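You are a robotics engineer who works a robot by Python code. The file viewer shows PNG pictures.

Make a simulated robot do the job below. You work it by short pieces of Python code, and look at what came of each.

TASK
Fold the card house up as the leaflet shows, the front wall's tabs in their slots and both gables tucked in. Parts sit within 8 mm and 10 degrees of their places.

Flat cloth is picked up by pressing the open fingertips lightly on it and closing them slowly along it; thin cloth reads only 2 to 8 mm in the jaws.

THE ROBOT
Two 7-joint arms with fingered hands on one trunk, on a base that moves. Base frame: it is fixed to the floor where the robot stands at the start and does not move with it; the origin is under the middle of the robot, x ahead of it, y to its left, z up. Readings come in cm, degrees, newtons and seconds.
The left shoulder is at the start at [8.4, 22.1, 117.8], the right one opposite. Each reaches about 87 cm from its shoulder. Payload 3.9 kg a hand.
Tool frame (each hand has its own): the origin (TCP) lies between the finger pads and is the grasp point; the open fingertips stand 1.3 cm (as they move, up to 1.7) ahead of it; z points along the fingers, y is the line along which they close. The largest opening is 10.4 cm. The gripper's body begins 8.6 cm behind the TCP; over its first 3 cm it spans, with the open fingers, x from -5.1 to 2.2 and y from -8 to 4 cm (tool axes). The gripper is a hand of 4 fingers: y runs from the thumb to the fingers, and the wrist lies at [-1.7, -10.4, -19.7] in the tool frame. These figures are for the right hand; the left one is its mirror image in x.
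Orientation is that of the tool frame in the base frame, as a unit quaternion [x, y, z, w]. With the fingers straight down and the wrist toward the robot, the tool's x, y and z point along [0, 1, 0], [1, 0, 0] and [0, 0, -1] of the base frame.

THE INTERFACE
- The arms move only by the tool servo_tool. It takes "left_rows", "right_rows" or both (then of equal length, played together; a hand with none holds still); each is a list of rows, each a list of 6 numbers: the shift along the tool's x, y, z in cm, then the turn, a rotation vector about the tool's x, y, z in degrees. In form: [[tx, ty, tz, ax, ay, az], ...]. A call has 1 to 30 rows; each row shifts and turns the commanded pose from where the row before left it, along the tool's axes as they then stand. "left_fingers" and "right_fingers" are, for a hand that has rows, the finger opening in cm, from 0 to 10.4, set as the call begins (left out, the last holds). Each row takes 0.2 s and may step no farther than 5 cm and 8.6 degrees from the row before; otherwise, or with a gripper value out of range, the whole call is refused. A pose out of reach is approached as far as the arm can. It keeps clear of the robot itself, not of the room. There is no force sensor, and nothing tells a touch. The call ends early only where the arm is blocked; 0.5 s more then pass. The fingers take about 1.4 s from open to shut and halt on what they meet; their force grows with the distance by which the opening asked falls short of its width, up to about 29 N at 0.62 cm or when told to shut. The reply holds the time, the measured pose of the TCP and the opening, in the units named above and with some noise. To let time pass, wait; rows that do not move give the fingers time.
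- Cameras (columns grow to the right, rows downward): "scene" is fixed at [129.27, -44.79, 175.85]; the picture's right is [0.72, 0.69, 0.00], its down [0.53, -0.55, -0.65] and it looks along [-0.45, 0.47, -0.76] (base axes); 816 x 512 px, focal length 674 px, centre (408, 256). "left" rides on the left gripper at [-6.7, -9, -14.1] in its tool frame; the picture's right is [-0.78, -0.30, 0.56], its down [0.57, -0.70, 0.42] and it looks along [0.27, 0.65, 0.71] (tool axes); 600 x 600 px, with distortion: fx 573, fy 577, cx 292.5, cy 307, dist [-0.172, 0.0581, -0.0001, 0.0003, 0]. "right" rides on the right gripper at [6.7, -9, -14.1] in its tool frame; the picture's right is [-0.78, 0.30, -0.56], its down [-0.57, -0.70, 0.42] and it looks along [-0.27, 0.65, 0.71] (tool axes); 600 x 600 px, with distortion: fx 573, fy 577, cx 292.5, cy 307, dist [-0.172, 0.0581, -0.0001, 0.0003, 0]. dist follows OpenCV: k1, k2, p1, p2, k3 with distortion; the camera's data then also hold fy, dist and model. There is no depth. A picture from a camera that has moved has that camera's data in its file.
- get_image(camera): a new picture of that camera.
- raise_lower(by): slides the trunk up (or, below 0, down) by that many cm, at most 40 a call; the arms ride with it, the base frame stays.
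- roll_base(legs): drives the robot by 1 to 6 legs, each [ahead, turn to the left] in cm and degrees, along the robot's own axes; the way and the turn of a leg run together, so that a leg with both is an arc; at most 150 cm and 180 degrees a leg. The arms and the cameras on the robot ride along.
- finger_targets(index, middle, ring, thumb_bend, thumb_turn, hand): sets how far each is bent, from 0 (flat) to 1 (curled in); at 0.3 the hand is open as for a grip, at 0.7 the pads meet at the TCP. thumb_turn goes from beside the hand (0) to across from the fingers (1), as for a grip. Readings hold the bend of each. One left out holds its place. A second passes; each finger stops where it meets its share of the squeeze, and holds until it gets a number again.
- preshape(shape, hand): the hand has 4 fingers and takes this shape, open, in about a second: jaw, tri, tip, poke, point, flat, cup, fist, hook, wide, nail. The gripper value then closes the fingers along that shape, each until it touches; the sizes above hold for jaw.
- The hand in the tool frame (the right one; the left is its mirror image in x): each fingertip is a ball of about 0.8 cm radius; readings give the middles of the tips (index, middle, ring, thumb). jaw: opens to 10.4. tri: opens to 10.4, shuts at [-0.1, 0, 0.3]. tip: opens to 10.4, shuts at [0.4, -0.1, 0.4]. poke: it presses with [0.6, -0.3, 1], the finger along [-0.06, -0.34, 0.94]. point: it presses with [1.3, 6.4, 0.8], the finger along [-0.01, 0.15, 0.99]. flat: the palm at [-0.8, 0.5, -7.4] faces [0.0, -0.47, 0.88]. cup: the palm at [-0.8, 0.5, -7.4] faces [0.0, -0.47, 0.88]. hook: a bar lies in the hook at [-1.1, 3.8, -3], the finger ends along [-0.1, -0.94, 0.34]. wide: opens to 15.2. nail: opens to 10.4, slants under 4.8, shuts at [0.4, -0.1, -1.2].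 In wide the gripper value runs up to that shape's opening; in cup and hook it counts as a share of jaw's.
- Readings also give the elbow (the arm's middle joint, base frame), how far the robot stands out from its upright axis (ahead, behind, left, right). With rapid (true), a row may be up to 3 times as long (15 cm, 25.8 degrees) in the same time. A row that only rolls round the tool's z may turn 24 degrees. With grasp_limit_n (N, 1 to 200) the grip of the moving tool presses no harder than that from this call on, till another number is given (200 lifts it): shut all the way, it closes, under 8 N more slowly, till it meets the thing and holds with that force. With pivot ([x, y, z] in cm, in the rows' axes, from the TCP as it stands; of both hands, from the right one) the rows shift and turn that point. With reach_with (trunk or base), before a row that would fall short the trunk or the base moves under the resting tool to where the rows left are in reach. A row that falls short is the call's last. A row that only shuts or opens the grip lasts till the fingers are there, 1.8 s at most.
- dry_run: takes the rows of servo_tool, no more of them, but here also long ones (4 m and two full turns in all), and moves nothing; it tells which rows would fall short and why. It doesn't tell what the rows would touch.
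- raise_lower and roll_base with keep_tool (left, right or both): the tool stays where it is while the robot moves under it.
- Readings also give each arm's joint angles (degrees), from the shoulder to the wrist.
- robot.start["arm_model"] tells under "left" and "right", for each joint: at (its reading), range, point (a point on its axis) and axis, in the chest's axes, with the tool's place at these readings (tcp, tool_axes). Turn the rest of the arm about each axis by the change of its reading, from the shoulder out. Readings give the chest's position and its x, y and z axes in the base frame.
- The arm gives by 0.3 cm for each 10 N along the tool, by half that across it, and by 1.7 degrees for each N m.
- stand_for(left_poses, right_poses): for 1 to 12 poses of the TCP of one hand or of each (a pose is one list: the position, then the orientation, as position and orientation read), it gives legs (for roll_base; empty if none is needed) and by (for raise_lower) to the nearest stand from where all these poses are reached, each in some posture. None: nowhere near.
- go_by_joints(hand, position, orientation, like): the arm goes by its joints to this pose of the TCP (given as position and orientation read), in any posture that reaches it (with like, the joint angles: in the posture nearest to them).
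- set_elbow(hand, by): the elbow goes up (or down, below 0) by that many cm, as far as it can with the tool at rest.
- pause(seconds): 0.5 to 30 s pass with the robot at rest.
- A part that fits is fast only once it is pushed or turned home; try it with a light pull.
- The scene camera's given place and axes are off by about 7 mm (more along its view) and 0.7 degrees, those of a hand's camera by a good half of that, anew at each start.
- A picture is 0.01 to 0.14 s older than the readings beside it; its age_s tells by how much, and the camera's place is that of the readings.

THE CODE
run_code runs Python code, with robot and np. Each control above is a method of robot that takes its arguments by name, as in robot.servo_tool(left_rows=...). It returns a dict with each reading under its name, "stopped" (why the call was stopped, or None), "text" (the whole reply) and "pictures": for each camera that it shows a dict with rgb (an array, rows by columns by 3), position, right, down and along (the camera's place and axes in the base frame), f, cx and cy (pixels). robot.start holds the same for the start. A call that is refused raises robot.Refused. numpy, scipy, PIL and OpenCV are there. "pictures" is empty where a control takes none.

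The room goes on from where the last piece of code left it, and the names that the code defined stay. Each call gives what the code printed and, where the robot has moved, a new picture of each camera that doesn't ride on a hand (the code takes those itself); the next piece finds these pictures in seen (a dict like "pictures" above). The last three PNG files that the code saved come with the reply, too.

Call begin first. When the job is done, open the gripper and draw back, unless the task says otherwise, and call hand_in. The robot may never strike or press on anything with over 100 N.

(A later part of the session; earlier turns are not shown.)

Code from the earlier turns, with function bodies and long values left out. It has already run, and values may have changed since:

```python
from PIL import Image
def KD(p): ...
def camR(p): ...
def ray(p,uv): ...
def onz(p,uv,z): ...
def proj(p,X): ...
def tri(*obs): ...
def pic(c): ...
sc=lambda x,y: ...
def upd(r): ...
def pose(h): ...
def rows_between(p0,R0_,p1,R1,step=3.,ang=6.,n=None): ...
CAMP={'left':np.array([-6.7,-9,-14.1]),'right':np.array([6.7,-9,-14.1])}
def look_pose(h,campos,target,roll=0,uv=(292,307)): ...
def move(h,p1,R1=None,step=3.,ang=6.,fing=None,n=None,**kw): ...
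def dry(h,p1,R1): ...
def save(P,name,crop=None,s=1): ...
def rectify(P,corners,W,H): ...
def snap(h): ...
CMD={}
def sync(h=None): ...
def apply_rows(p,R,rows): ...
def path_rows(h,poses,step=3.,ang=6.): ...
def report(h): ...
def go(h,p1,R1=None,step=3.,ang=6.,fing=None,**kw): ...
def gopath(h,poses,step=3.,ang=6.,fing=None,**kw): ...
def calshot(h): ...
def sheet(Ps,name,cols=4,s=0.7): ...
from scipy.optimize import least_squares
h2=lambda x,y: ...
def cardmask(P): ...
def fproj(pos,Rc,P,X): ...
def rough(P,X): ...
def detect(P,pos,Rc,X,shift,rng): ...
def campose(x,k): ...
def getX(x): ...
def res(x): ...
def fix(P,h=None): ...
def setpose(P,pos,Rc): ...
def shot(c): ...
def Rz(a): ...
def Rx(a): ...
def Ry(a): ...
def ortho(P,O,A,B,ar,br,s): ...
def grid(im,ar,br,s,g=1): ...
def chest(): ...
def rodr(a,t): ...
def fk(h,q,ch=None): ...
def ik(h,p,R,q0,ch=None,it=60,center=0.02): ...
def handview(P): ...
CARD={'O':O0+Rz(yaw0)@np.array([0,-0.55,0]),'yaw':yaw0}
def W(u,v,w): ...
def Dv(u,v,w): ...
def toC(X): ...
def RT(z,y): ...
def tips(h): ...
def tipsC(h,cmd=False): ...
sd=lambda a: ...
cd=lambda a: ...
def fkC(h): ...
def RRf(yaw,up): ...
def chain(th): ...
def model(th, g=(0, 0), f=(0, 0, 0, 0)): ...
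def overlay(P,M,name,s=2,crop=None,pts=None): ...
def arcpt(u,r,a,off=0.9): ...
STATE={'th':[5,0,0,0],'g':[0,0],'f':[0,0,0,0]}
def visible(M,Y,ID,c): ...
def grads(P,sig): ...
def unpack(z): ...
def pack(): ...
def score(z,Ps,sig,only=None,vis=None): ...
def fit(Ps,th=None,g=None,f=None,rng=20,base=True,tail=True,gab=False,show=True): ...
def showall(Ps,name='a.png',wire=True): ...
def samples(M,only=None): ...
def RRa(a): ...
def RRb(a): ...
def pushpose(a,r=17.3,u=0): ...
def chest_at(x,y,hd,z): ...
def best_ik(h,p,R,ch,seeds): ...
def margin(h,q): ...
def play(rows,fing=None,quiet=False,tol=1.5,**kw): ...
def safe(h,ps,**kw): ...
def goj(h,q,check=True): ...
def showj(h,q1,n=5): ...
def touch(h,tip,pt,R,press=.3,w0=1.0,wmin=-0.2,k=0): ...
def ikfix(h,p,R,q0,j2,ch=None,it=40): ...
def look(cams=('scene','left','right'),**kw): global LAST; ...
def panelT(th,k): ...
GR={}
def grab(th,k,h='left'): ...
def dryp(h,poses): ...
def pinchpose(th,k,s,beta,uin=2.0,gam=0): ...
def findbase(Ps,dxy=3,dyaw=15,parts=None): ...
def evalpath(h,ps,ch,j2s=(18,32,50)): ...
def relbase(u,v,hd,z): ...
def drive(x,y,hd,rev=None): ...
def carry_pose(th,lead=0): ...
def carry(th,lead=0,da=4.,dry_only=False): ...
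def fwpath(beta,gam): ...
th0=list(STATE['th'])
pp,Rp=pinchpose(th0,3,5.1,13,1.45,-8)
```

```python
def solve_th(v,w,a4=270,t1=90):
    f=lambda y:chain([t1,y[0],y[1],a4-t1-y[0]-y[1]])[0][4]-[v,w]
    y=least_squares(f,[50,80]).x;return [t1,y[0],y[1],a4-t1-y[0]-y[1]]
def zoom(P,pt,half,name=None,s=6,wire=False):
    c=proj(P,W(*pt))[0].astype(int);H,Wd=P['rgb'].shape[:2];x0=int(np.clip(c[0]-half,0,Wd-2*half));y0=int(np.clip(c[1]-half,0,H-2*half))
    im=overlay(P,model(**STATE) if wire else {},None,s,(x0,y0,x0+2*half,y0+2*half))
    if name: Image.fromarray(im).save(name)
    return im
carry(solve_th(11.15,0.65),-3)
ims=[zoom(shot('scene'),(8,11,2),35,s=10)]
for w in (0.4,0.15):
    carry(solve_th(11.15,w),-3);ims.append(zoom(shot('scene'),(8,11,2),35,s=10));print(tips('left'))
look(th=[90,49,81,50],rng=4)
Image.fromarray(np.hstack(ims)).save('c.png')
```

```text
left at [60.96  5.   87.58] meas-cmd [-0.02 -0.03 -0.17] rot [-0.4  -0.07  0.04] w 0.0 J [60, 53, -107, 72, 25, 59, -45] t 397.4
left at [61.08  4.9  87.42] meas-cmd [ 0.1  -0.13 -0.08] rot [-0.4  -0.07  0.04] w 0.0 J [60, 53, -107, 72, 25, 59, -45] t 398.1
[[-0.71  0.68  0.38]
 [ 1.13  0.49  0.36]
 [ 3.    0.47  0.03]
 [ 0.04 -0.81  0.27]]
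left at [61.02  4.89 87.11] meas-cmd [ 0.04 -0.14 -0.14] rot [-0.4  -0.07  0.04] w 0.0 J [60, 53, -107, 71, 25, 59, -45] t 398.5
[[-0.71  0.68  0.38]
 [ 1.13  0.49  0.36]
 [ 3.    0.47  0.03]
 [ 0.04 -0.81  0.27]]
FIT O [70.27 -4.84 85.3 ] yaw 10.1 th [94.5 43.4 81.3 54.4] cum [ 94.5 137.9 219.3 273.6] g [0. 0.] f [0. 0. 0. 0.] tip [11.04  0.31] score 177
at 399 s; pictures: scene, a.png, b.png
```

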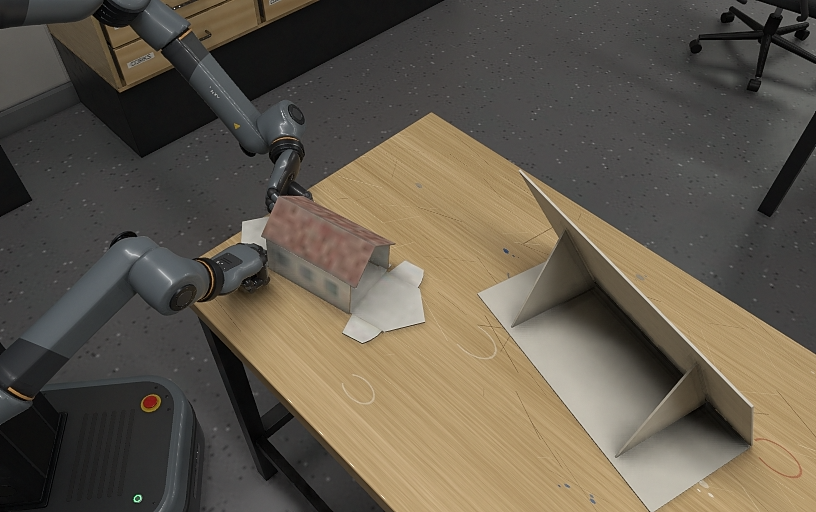

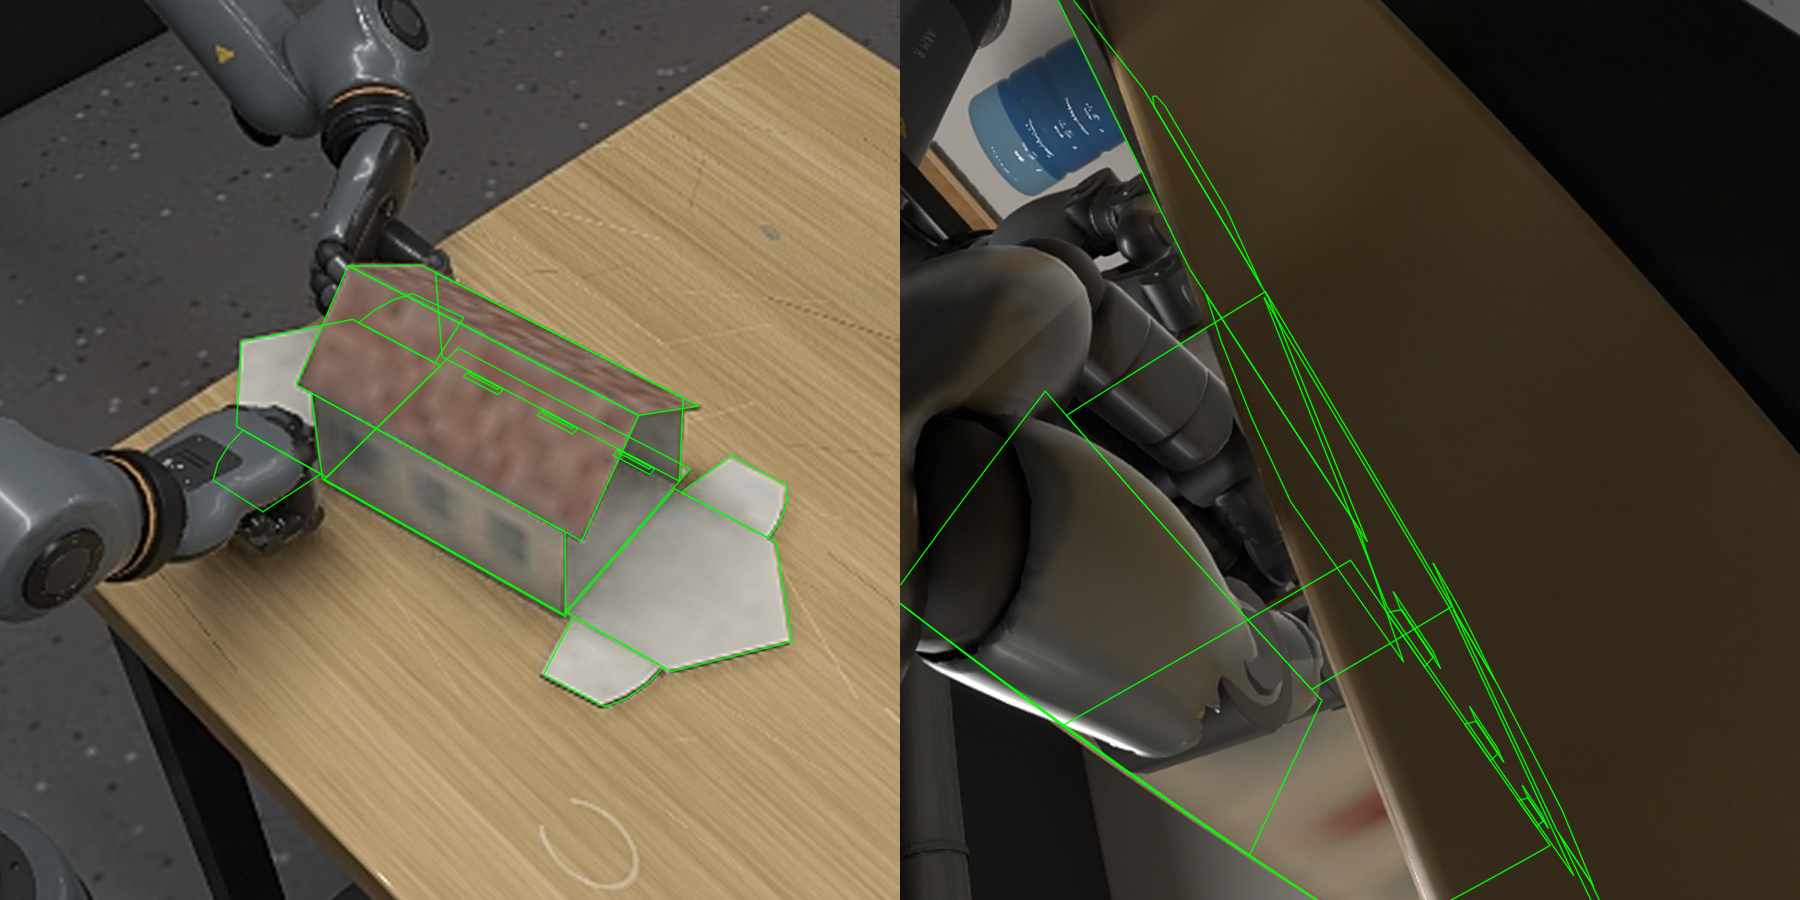

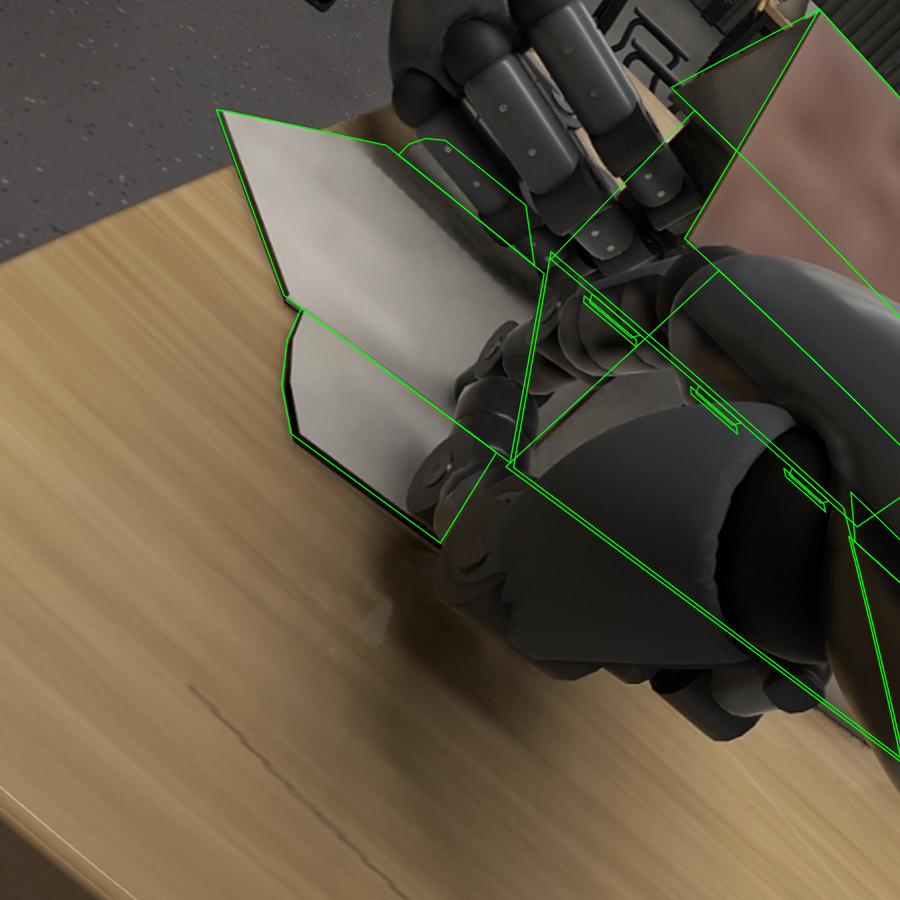

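View /workdir/runs/start0/c.png

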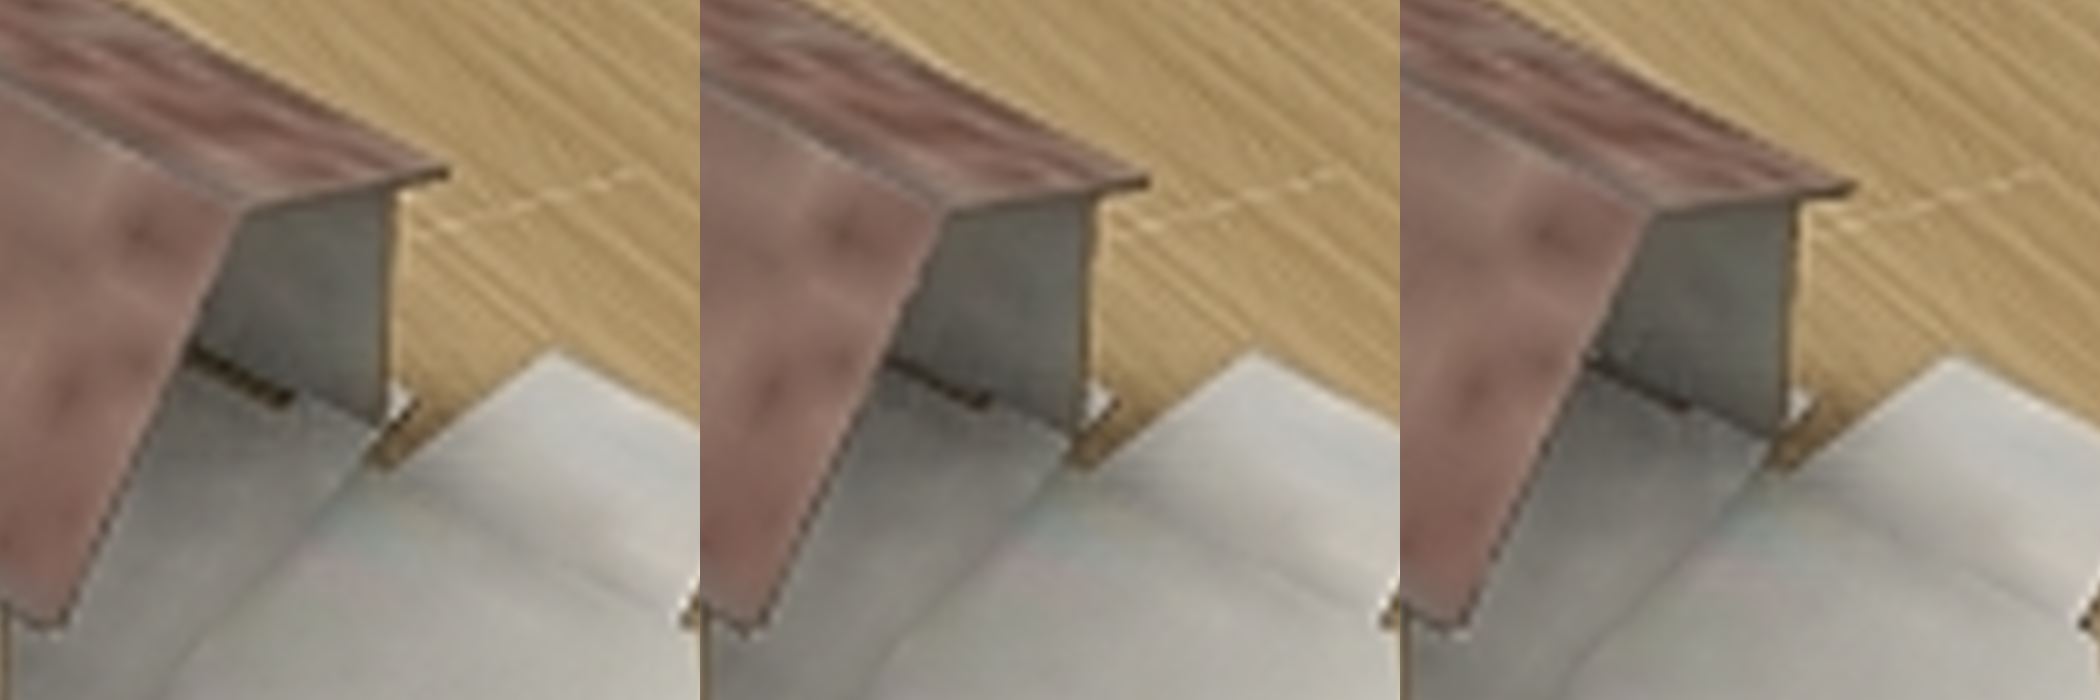

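```python
print(STATE, CARD)
report('left'); report('right')
```

```text
{'th': array([94.5 , 43.43, 81.34, 54.37]), 'g': array([0., 0.]), 'f': array([0., 0., 0., 0.])} {'O': array([70.27, -4.84, 85.3 ]), 'yaw': np.float64(10.087103183689255)}
left at [61.02  4.89 87.11] meas-cmd [ 0.04 -0.14 -0.14] rot [-0.4  -0.07  0.04] w 0.0 J [60, 53, -107, 71, 25, 59, -45] t 398.5
right at [ 62.27 -11.26  84.69] meas-cmd [0.09 0.15 0.34] rot [ 0.7   0.18 -0.17] w 9.61 J [2, 20, -34, 117, 25, -60, -9] t 398.5
at 399 s; pictures: none, as the robot has not moved
```

```python
p,R=CMD['left']
print(p, toC(p))
go('left',p+np.array([0,0,-0.2]),R,quiet=True)
report('left')
look(('scene','right'))
Ps=LAST
print(type(Ps))
```

```text
[60.98  5.03 87.25] [-7.41 11.35  1.95]
left at [60.97  4.96 86.9 ] meas-cmd [-0.01 -0.07 -0.15] rot [-0.4  -0.15  0.04] w 0.0 J [60, 52, -107, 71, 25, 59, -45] t 399.0
FIT O [70.3  -4.83 85.3 ] yaw 10.0 th [94.8 43.3 81.1 54.3] cum [ 94.8 138.1 219.2 273.5] g [0. 0.] f [0. 0. 0. 0.] tip [11.11  0.3 ] score 159
<class 'list'>
at 399 s; pictures: scene, a.png
```

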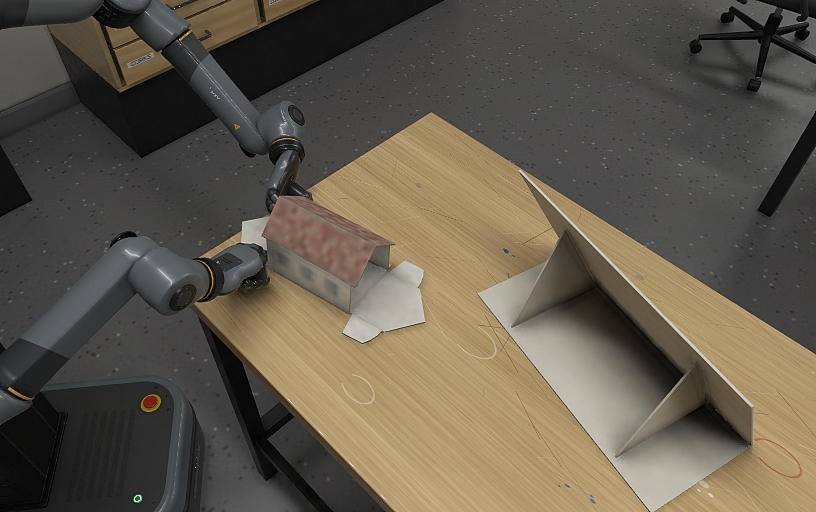

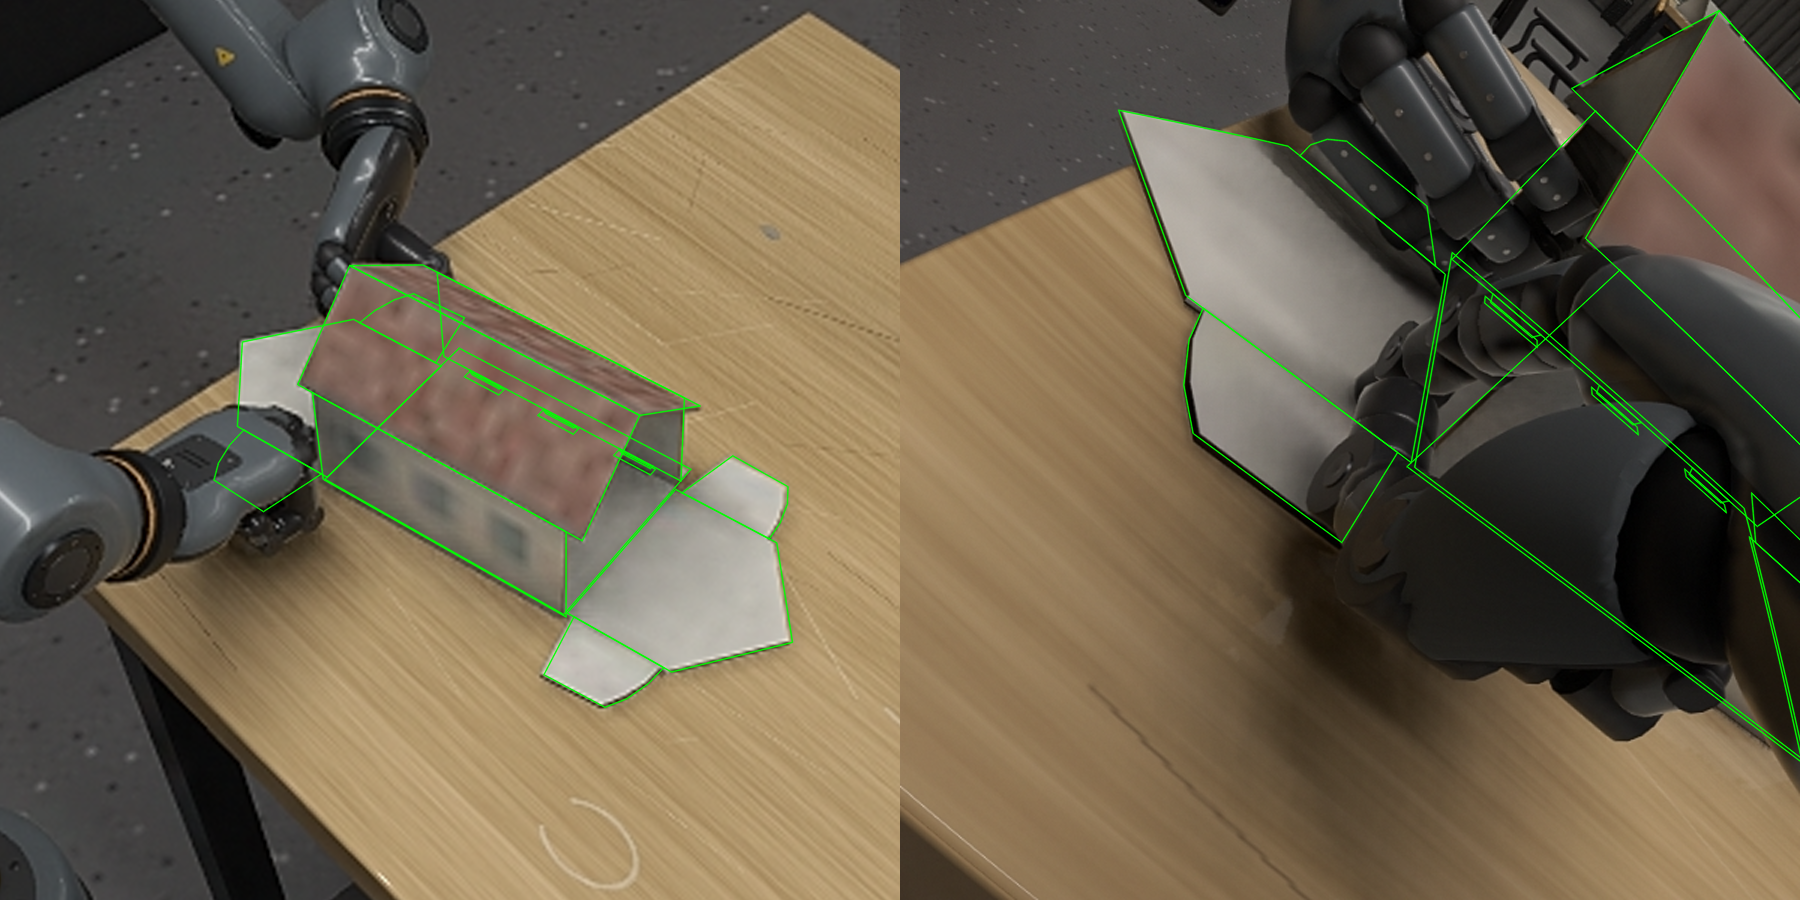

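```python
p,R=CMD['right']
gopath('right',[(p+Dv(0,0,1.5) ,R),(p+Dv(-2,-4,5),R)],quiet=True)
report('right')
for roll in (-40,-20,0,20,40):
    pp,RR=look_pose('right',W(-24,-4,10),W(0,11,0),roll,(200,230))
    print(roll,toC(pp).round(1), (np.linalg.inv(Rz(CARD['yaw']))@RR).round(2).T.tolist())
    print(dryp('right',[(pp,RR)]))
```

```text
right at [ 60.94 -15.84  89.52] meas-cmd [ 0.03 -0.15  0.17] rot [ 0.01  0.   -0.07] w 9.61 J [-3, 23, -32, 131, 24, -68, -6] t 400.1
-40 [-8.2 -1.   1.9] [[-0.6, 0.8, -0.03], [0.7, 0.54, 0.46], [0.39, 0.25, -0.89]]
every row is in reach
right fingertips at the last pose, as now bent (base frame): [[65.2, -2.2, 90.1], [60.9, -10.2, 91.9], [61.9, -11.9, 92.3], [62.0, -4.9, 90.8]]
-20 [-9.4 -0.2  0.2] [[-0.48, 0.83, 0.29], [0.83, 0.32, 0.45], [0.28, 0.46, -0.85]]
every row is in reach
right fingertips at the last pose, as now bent (base frame): [[65.1, -2.8, 88.7], [60.2, -10.6, 89.6], [61.0, -12.4, 89.3], [61.8, -5.3, 89.6]]
0 [-10.7   1.1  -1. ] [[-0.31, 0.75, 0.58], [0.93, 0.11, 0.35], [0.2, 0.65, -0.73]]
every row is in reach
right fingertips at the last pose, as now bent (base frame): [[64.7, -3.1, 87.3], [59.0, -10.4, 87.5], [59.5, -12.1, 86.7], [61.3, -5.4, 88.3]]
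20 [-12.    2.8  -1.6] [[-0.11, 0.58, 0.81], [0.98, -0.08, 0.19], [0.18, 0.81, -0.56]]
every row is in reach
right fingertips at the last pose, as now bent (base frame): [[63.9, -2.9, 86.0], [57.4, -9.5, 85.9], [57.4, -11.0, 84.5], [60.5, -5.1, 87.2]]
40 [-13.1   4.7  -1.4] [[0.1, 0.34, 0.94], [0.98, -0.22, -0.03], [0.2, 0.92, -0.35]]
every row is in reach
right fingertips at the last pose, as now bent (base frame): [[62.9, -2.4, 85.0], [55.7, -8.1, 84.8], [55.3, -9.2, 83.2], [59.6, -4.5, 86.4]]
at 400 s; pictures: scene
```

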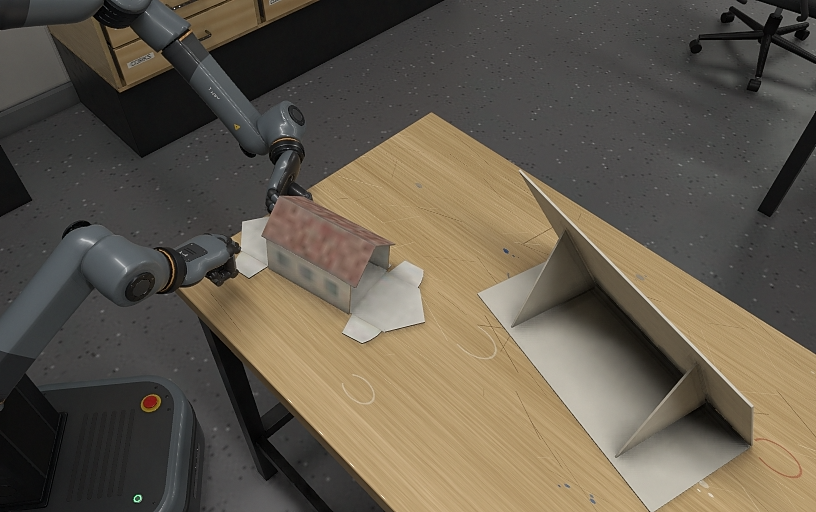

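```python
pp,RR=look_pose('right',W(-33,-7,13),W(0,10,0),-20,(200,230))
print(toC(pp)); print(dryp('right',[(pp,RR)]))
safe('right',[(pp,RR)])
report('right')
P=shot('right')
zoom(P,W(0,10.9,0),70,'c.png',s=7)
look(('scene','right'))
```

```text
[-18.09  -4.43   3.21]
every row is in reach
right fingertips at the last pose, as now bent (base frame): [[57.6, -8.8, 91.8], [52.0, -16.2, 92.6], [52.7, -18.0, 92.4], [54.1, -11.0, 92.6]]
right at [ 53.34 -12.34  88.5 ] meas-cmd [ 0.09 -0.01 -0.01] rot [-0.01  0.16  0.05] w 0.02 J [-16, 4, -59, 107, -71, -65, 91] t 403.8
right at [ 53.34 -12.34  88.5 ] meas-cmd [ 0.09 -0.01 -0.01] rot [-0.01  0.16  0.05] w 0.02 J [-16, 4, -59, 107, -71, -65, 91] t 403.8
FIT O [70.21 -4.89 85.3 ] yaw 9.8 th [95.3 43.4 80.8 53.6] cum [ 95.3 138.6 219.4 272.9] g [0. 0.] f [0. 0. 0. 0.] tip [11.26  0.22] score 199
at 404 s; pictures: scene, c.png, a.png
```

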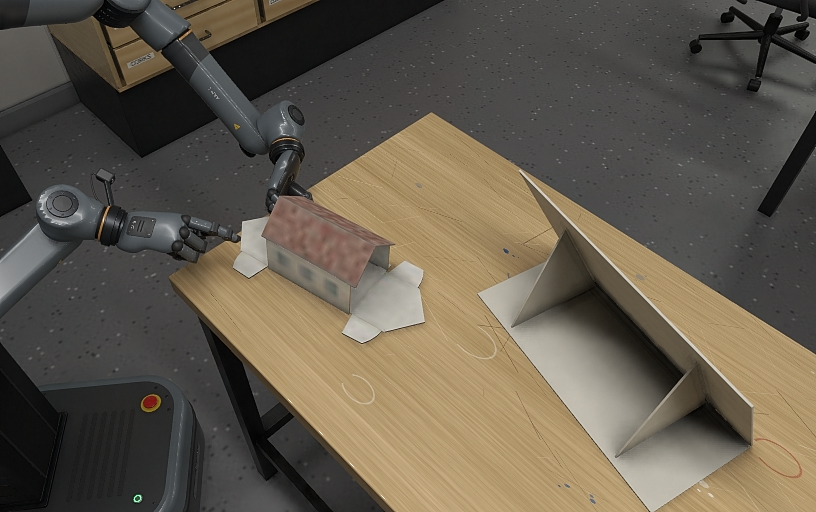

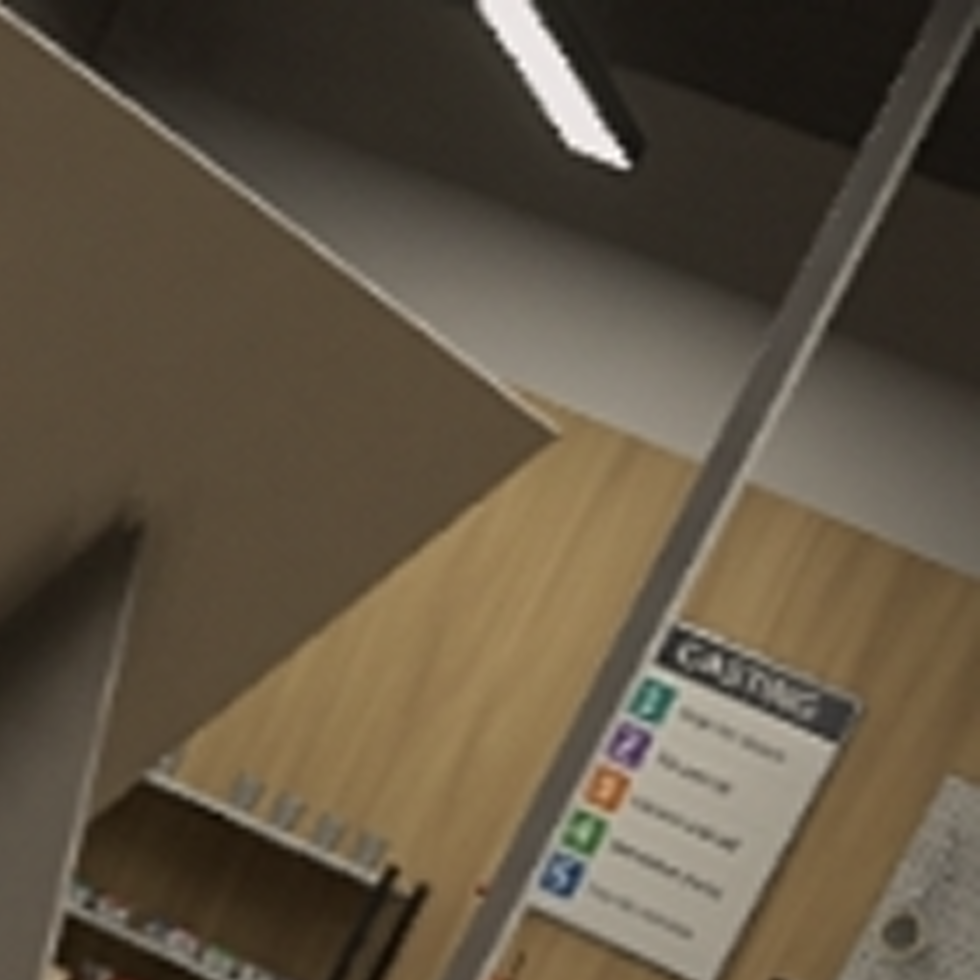

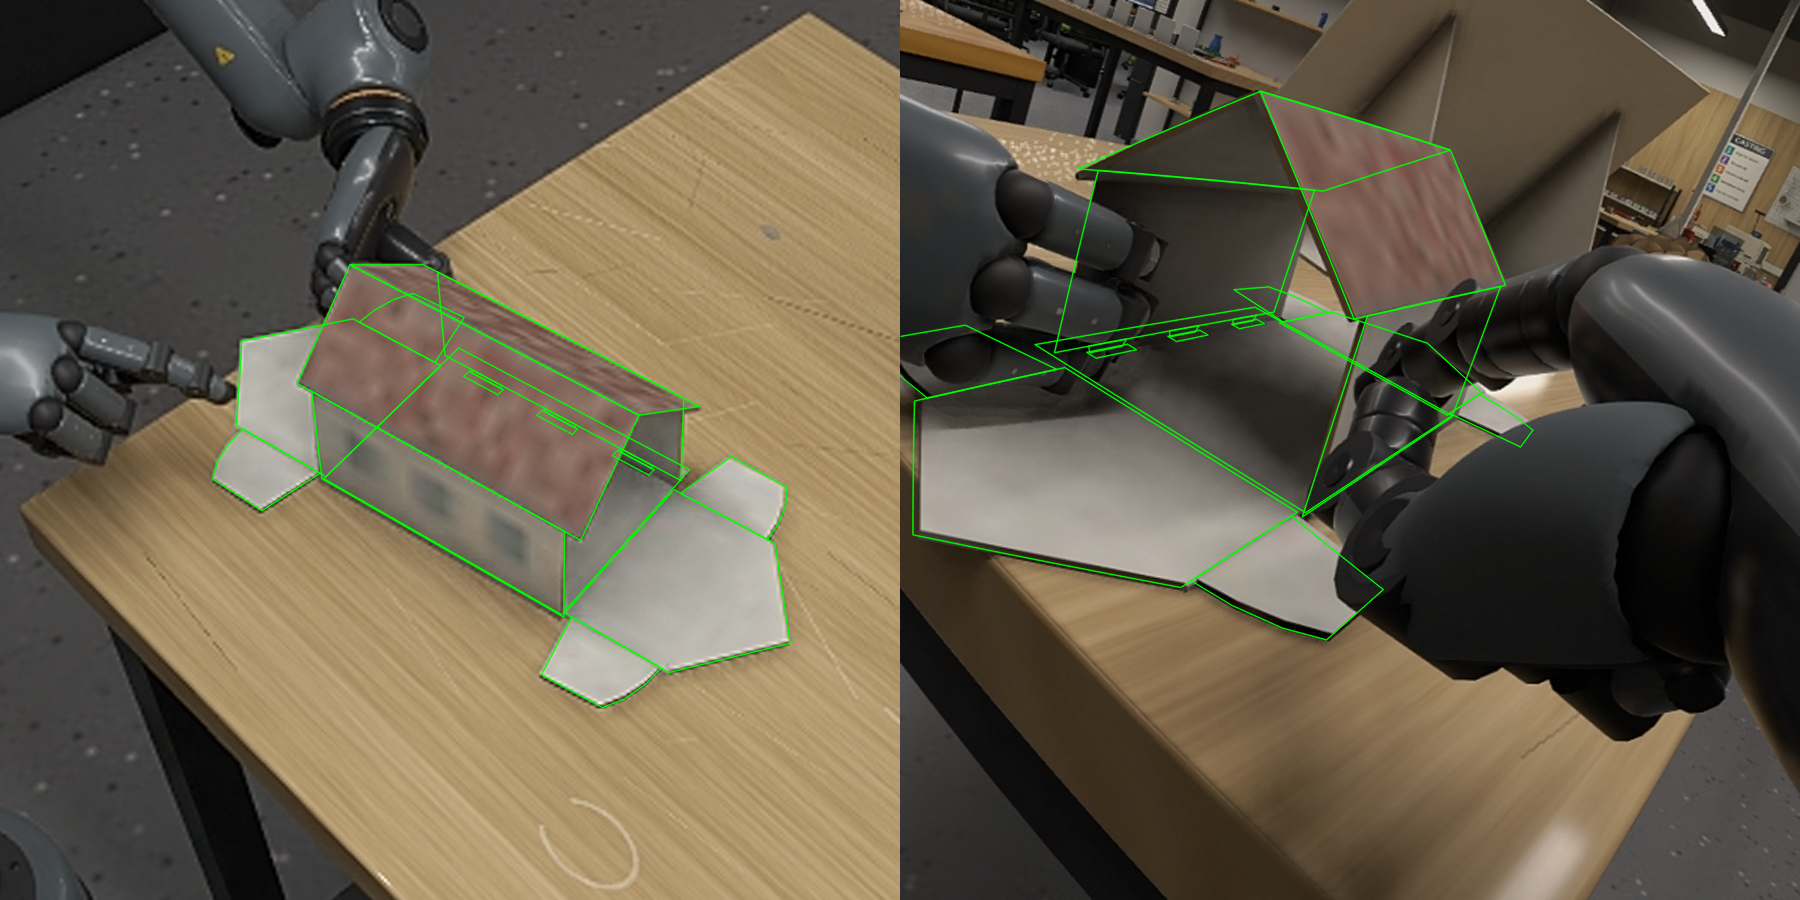

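```python
from PIL import Image
import cv2
def zm(P,uvw,half,name=None,s=7,gain=None,wire=False):
    q=proj(P,W(*uvw)); q=np.array(q).ravel()
    x0,y0=int(round(q[0]-half)),int(round(q[1]-half))
    im=Image.fromarray(P['rgb']).crop((x0,y0,x0+2*half,y0+2*half)).resize((2*half*s,2*half*s),Image.BICUBIC)
    a=np.asarray(im).astype(float)
    if gain=='auto':
        lo,hi=np.percentile(a,1),np.percentile(a,97); a=np.clip((a-lo)/(hi-lo),0,1)**0.7*255
    a=a.astype(np.uint8)
    if name: Image.fromarray(a).save(name)
    return a
zm(P,(-1,10.9,0),70,'c.png',s=8,gain='auto');
```

```text
at 404 s; pictures: c.png
```

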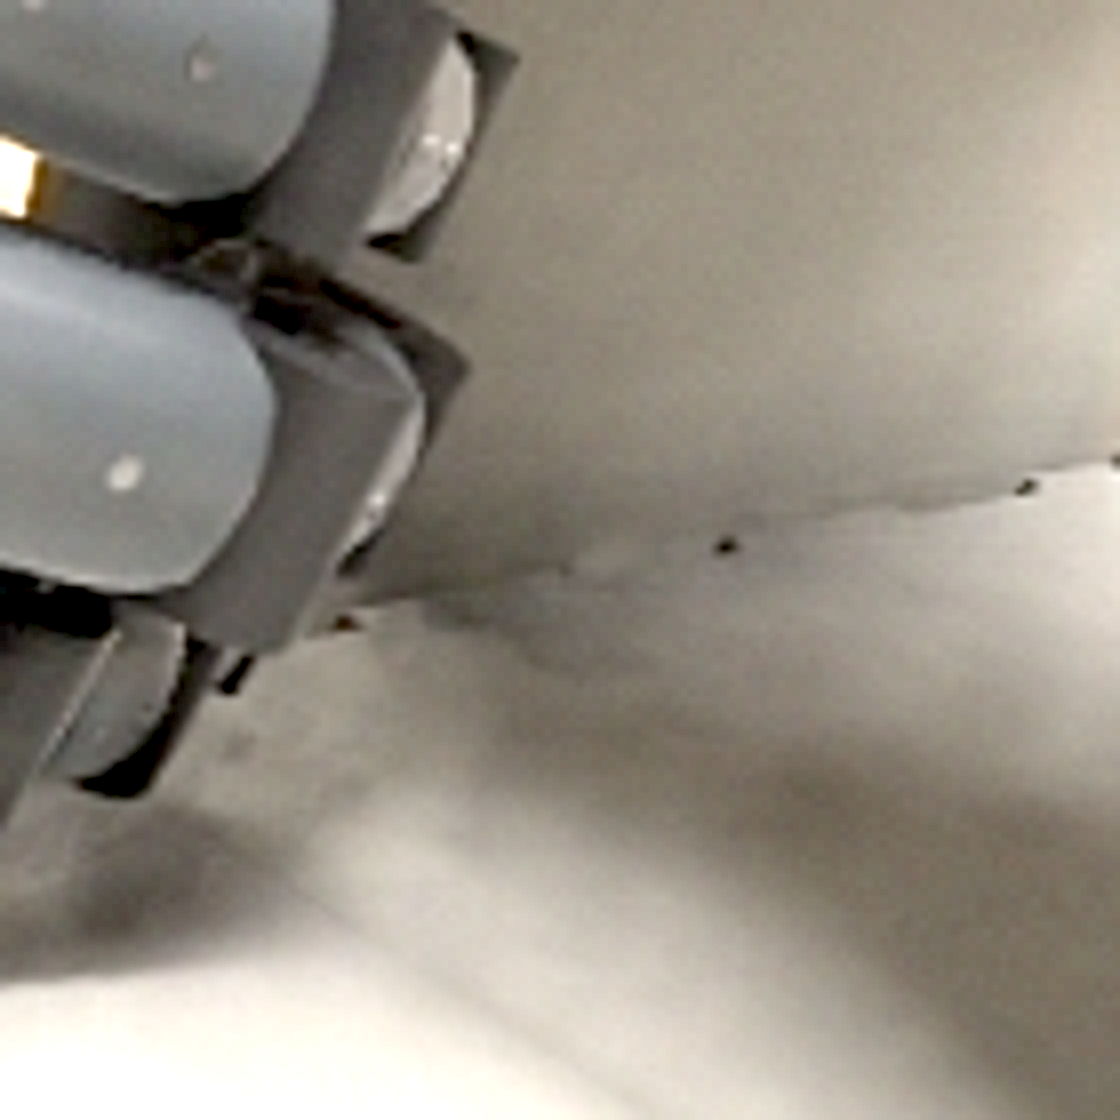

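```python
p,R=CMD['left']
print(tipsC('left'))
play({'left':[[0]*6]*5},{'left':2.6},quiet=True)
print(tipsC('left')); report('left')
P=shot('right'); a1=zm(P,(-3,10.9,1),70,None,s=6,gain='auto')
print((np.linalg.inv(Rz(CARD['yaw']))@R).round(2).T)
ps=[(p+Dv(-1.0,0,0.3),R),(p+Dv(-4.5,0,0.8),R)]
print(dryp('left',ps))
Image.fromarray(a1).save('c.png')
```

```text
[[-7.31 10.58  0.8 ]
 [-6.89 10.68  2.6 ]
 [-6.79 10.84  4.56]
 [-7.04 12.03  1.58]]
[[-7.48  8.84  0.59]
 [-7.13  8.9   2.55]
 [-7.01  8.92  4.59]
 [-6.89 13.31  1.58]]
left at [60.98  4.85 86.92] meas-cmd [-0.   -0.18 -0.13] rot [-0.26  0.02 -0.14] w 2.55 J [60, 53, -107, 72, 24, 59, -45] t 406.3
[[ 0.22 -0.05  0.97]
 [-0.14 -0.99 -0.02]
 [ 0.96 -0.13 -0.23]]
every row is in reach
left fingertips at the last pose, as now bent (base frame): [[56.9, 1.9, 86.6], [57.2, 2.1, 88.6], [57.3, 2.0, 90.6], [56.7, 6.4, 87.6]]
at 406 s; pictures: scene, c.png
```

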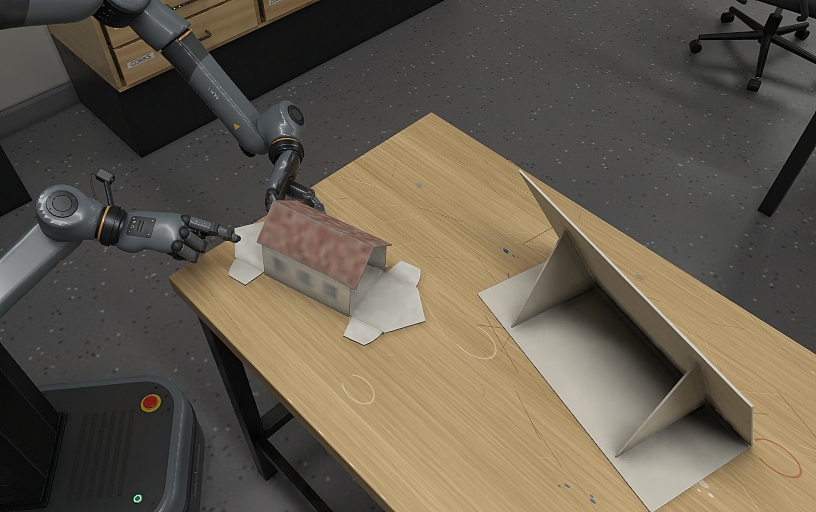

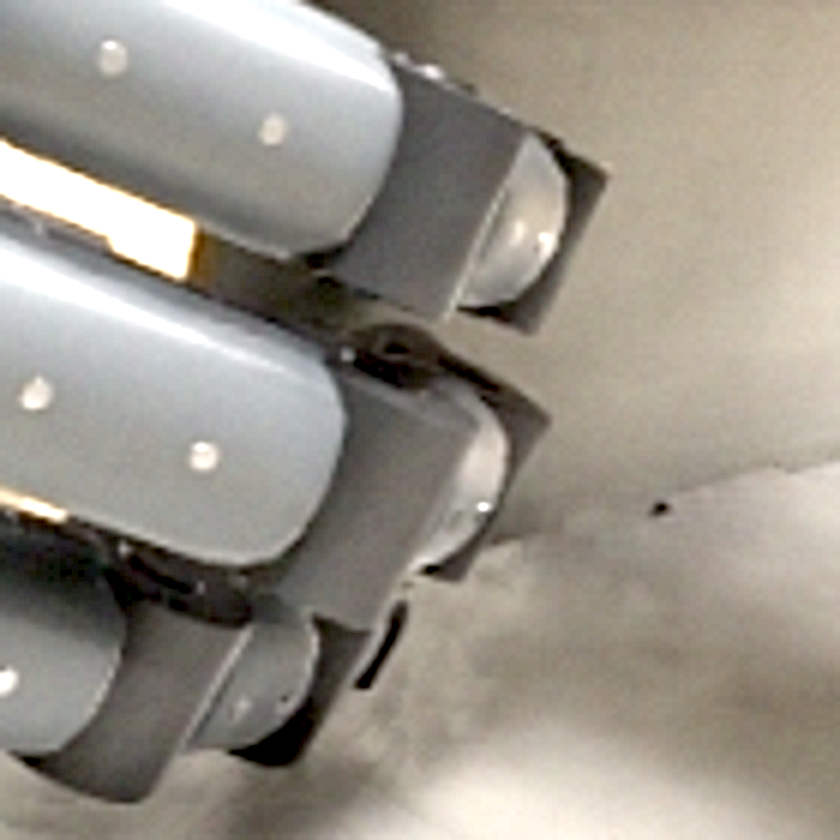

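```python
ps=[(p+Dv(0,0,0.6),R)]
gopath('left',ps,quiet=True)
ps=[(p+Dv(-1.5,0,0.8),R),(p+Dv(-5,0,1.3),R),(p+Dv(-8,2,5),R)]
print(dryp('left',ps))
gopath('left',ps,step=1.5,quiet=True); report('left')
Ps=[shot('scene'),shot('right')]
findbase(Ps,2,8)
look(('scene','right'))
zm(LAST[1],(-2,10.9,0),80,'c.png',s=7,gain='auto');
```

```text
every row is in reach
left fingertips at the last pose, as now bent (base frame): [[52.9, 3.3, 90.8], [53.4, 3.4, 92.7], [53.5, 3.4, 94.8], [52.9, 7.7, 91.8]]
left at [52.9   5.5  91.91] meas-cmd [ 0.14 -0.15 -0.14] rot [-0.01  0.02 -0.09] w 2.56 J [61, 71, -107, 88, 20, 60, -45] t 409.3
base [70.46 -5.39 10.76] 97.54284745479018
FIT O [70.51 -5.53 85.3 ] yaw 12.2 th [95.8 43.5 82.2 54. ] cum [ 95.8 139.3 221.5 275.6] g [0. 0.] f [0. 0. 0. 0.] tip [10.9  -0.04] score 205
at 409 s; pictures: scene, a.png, c.png
```

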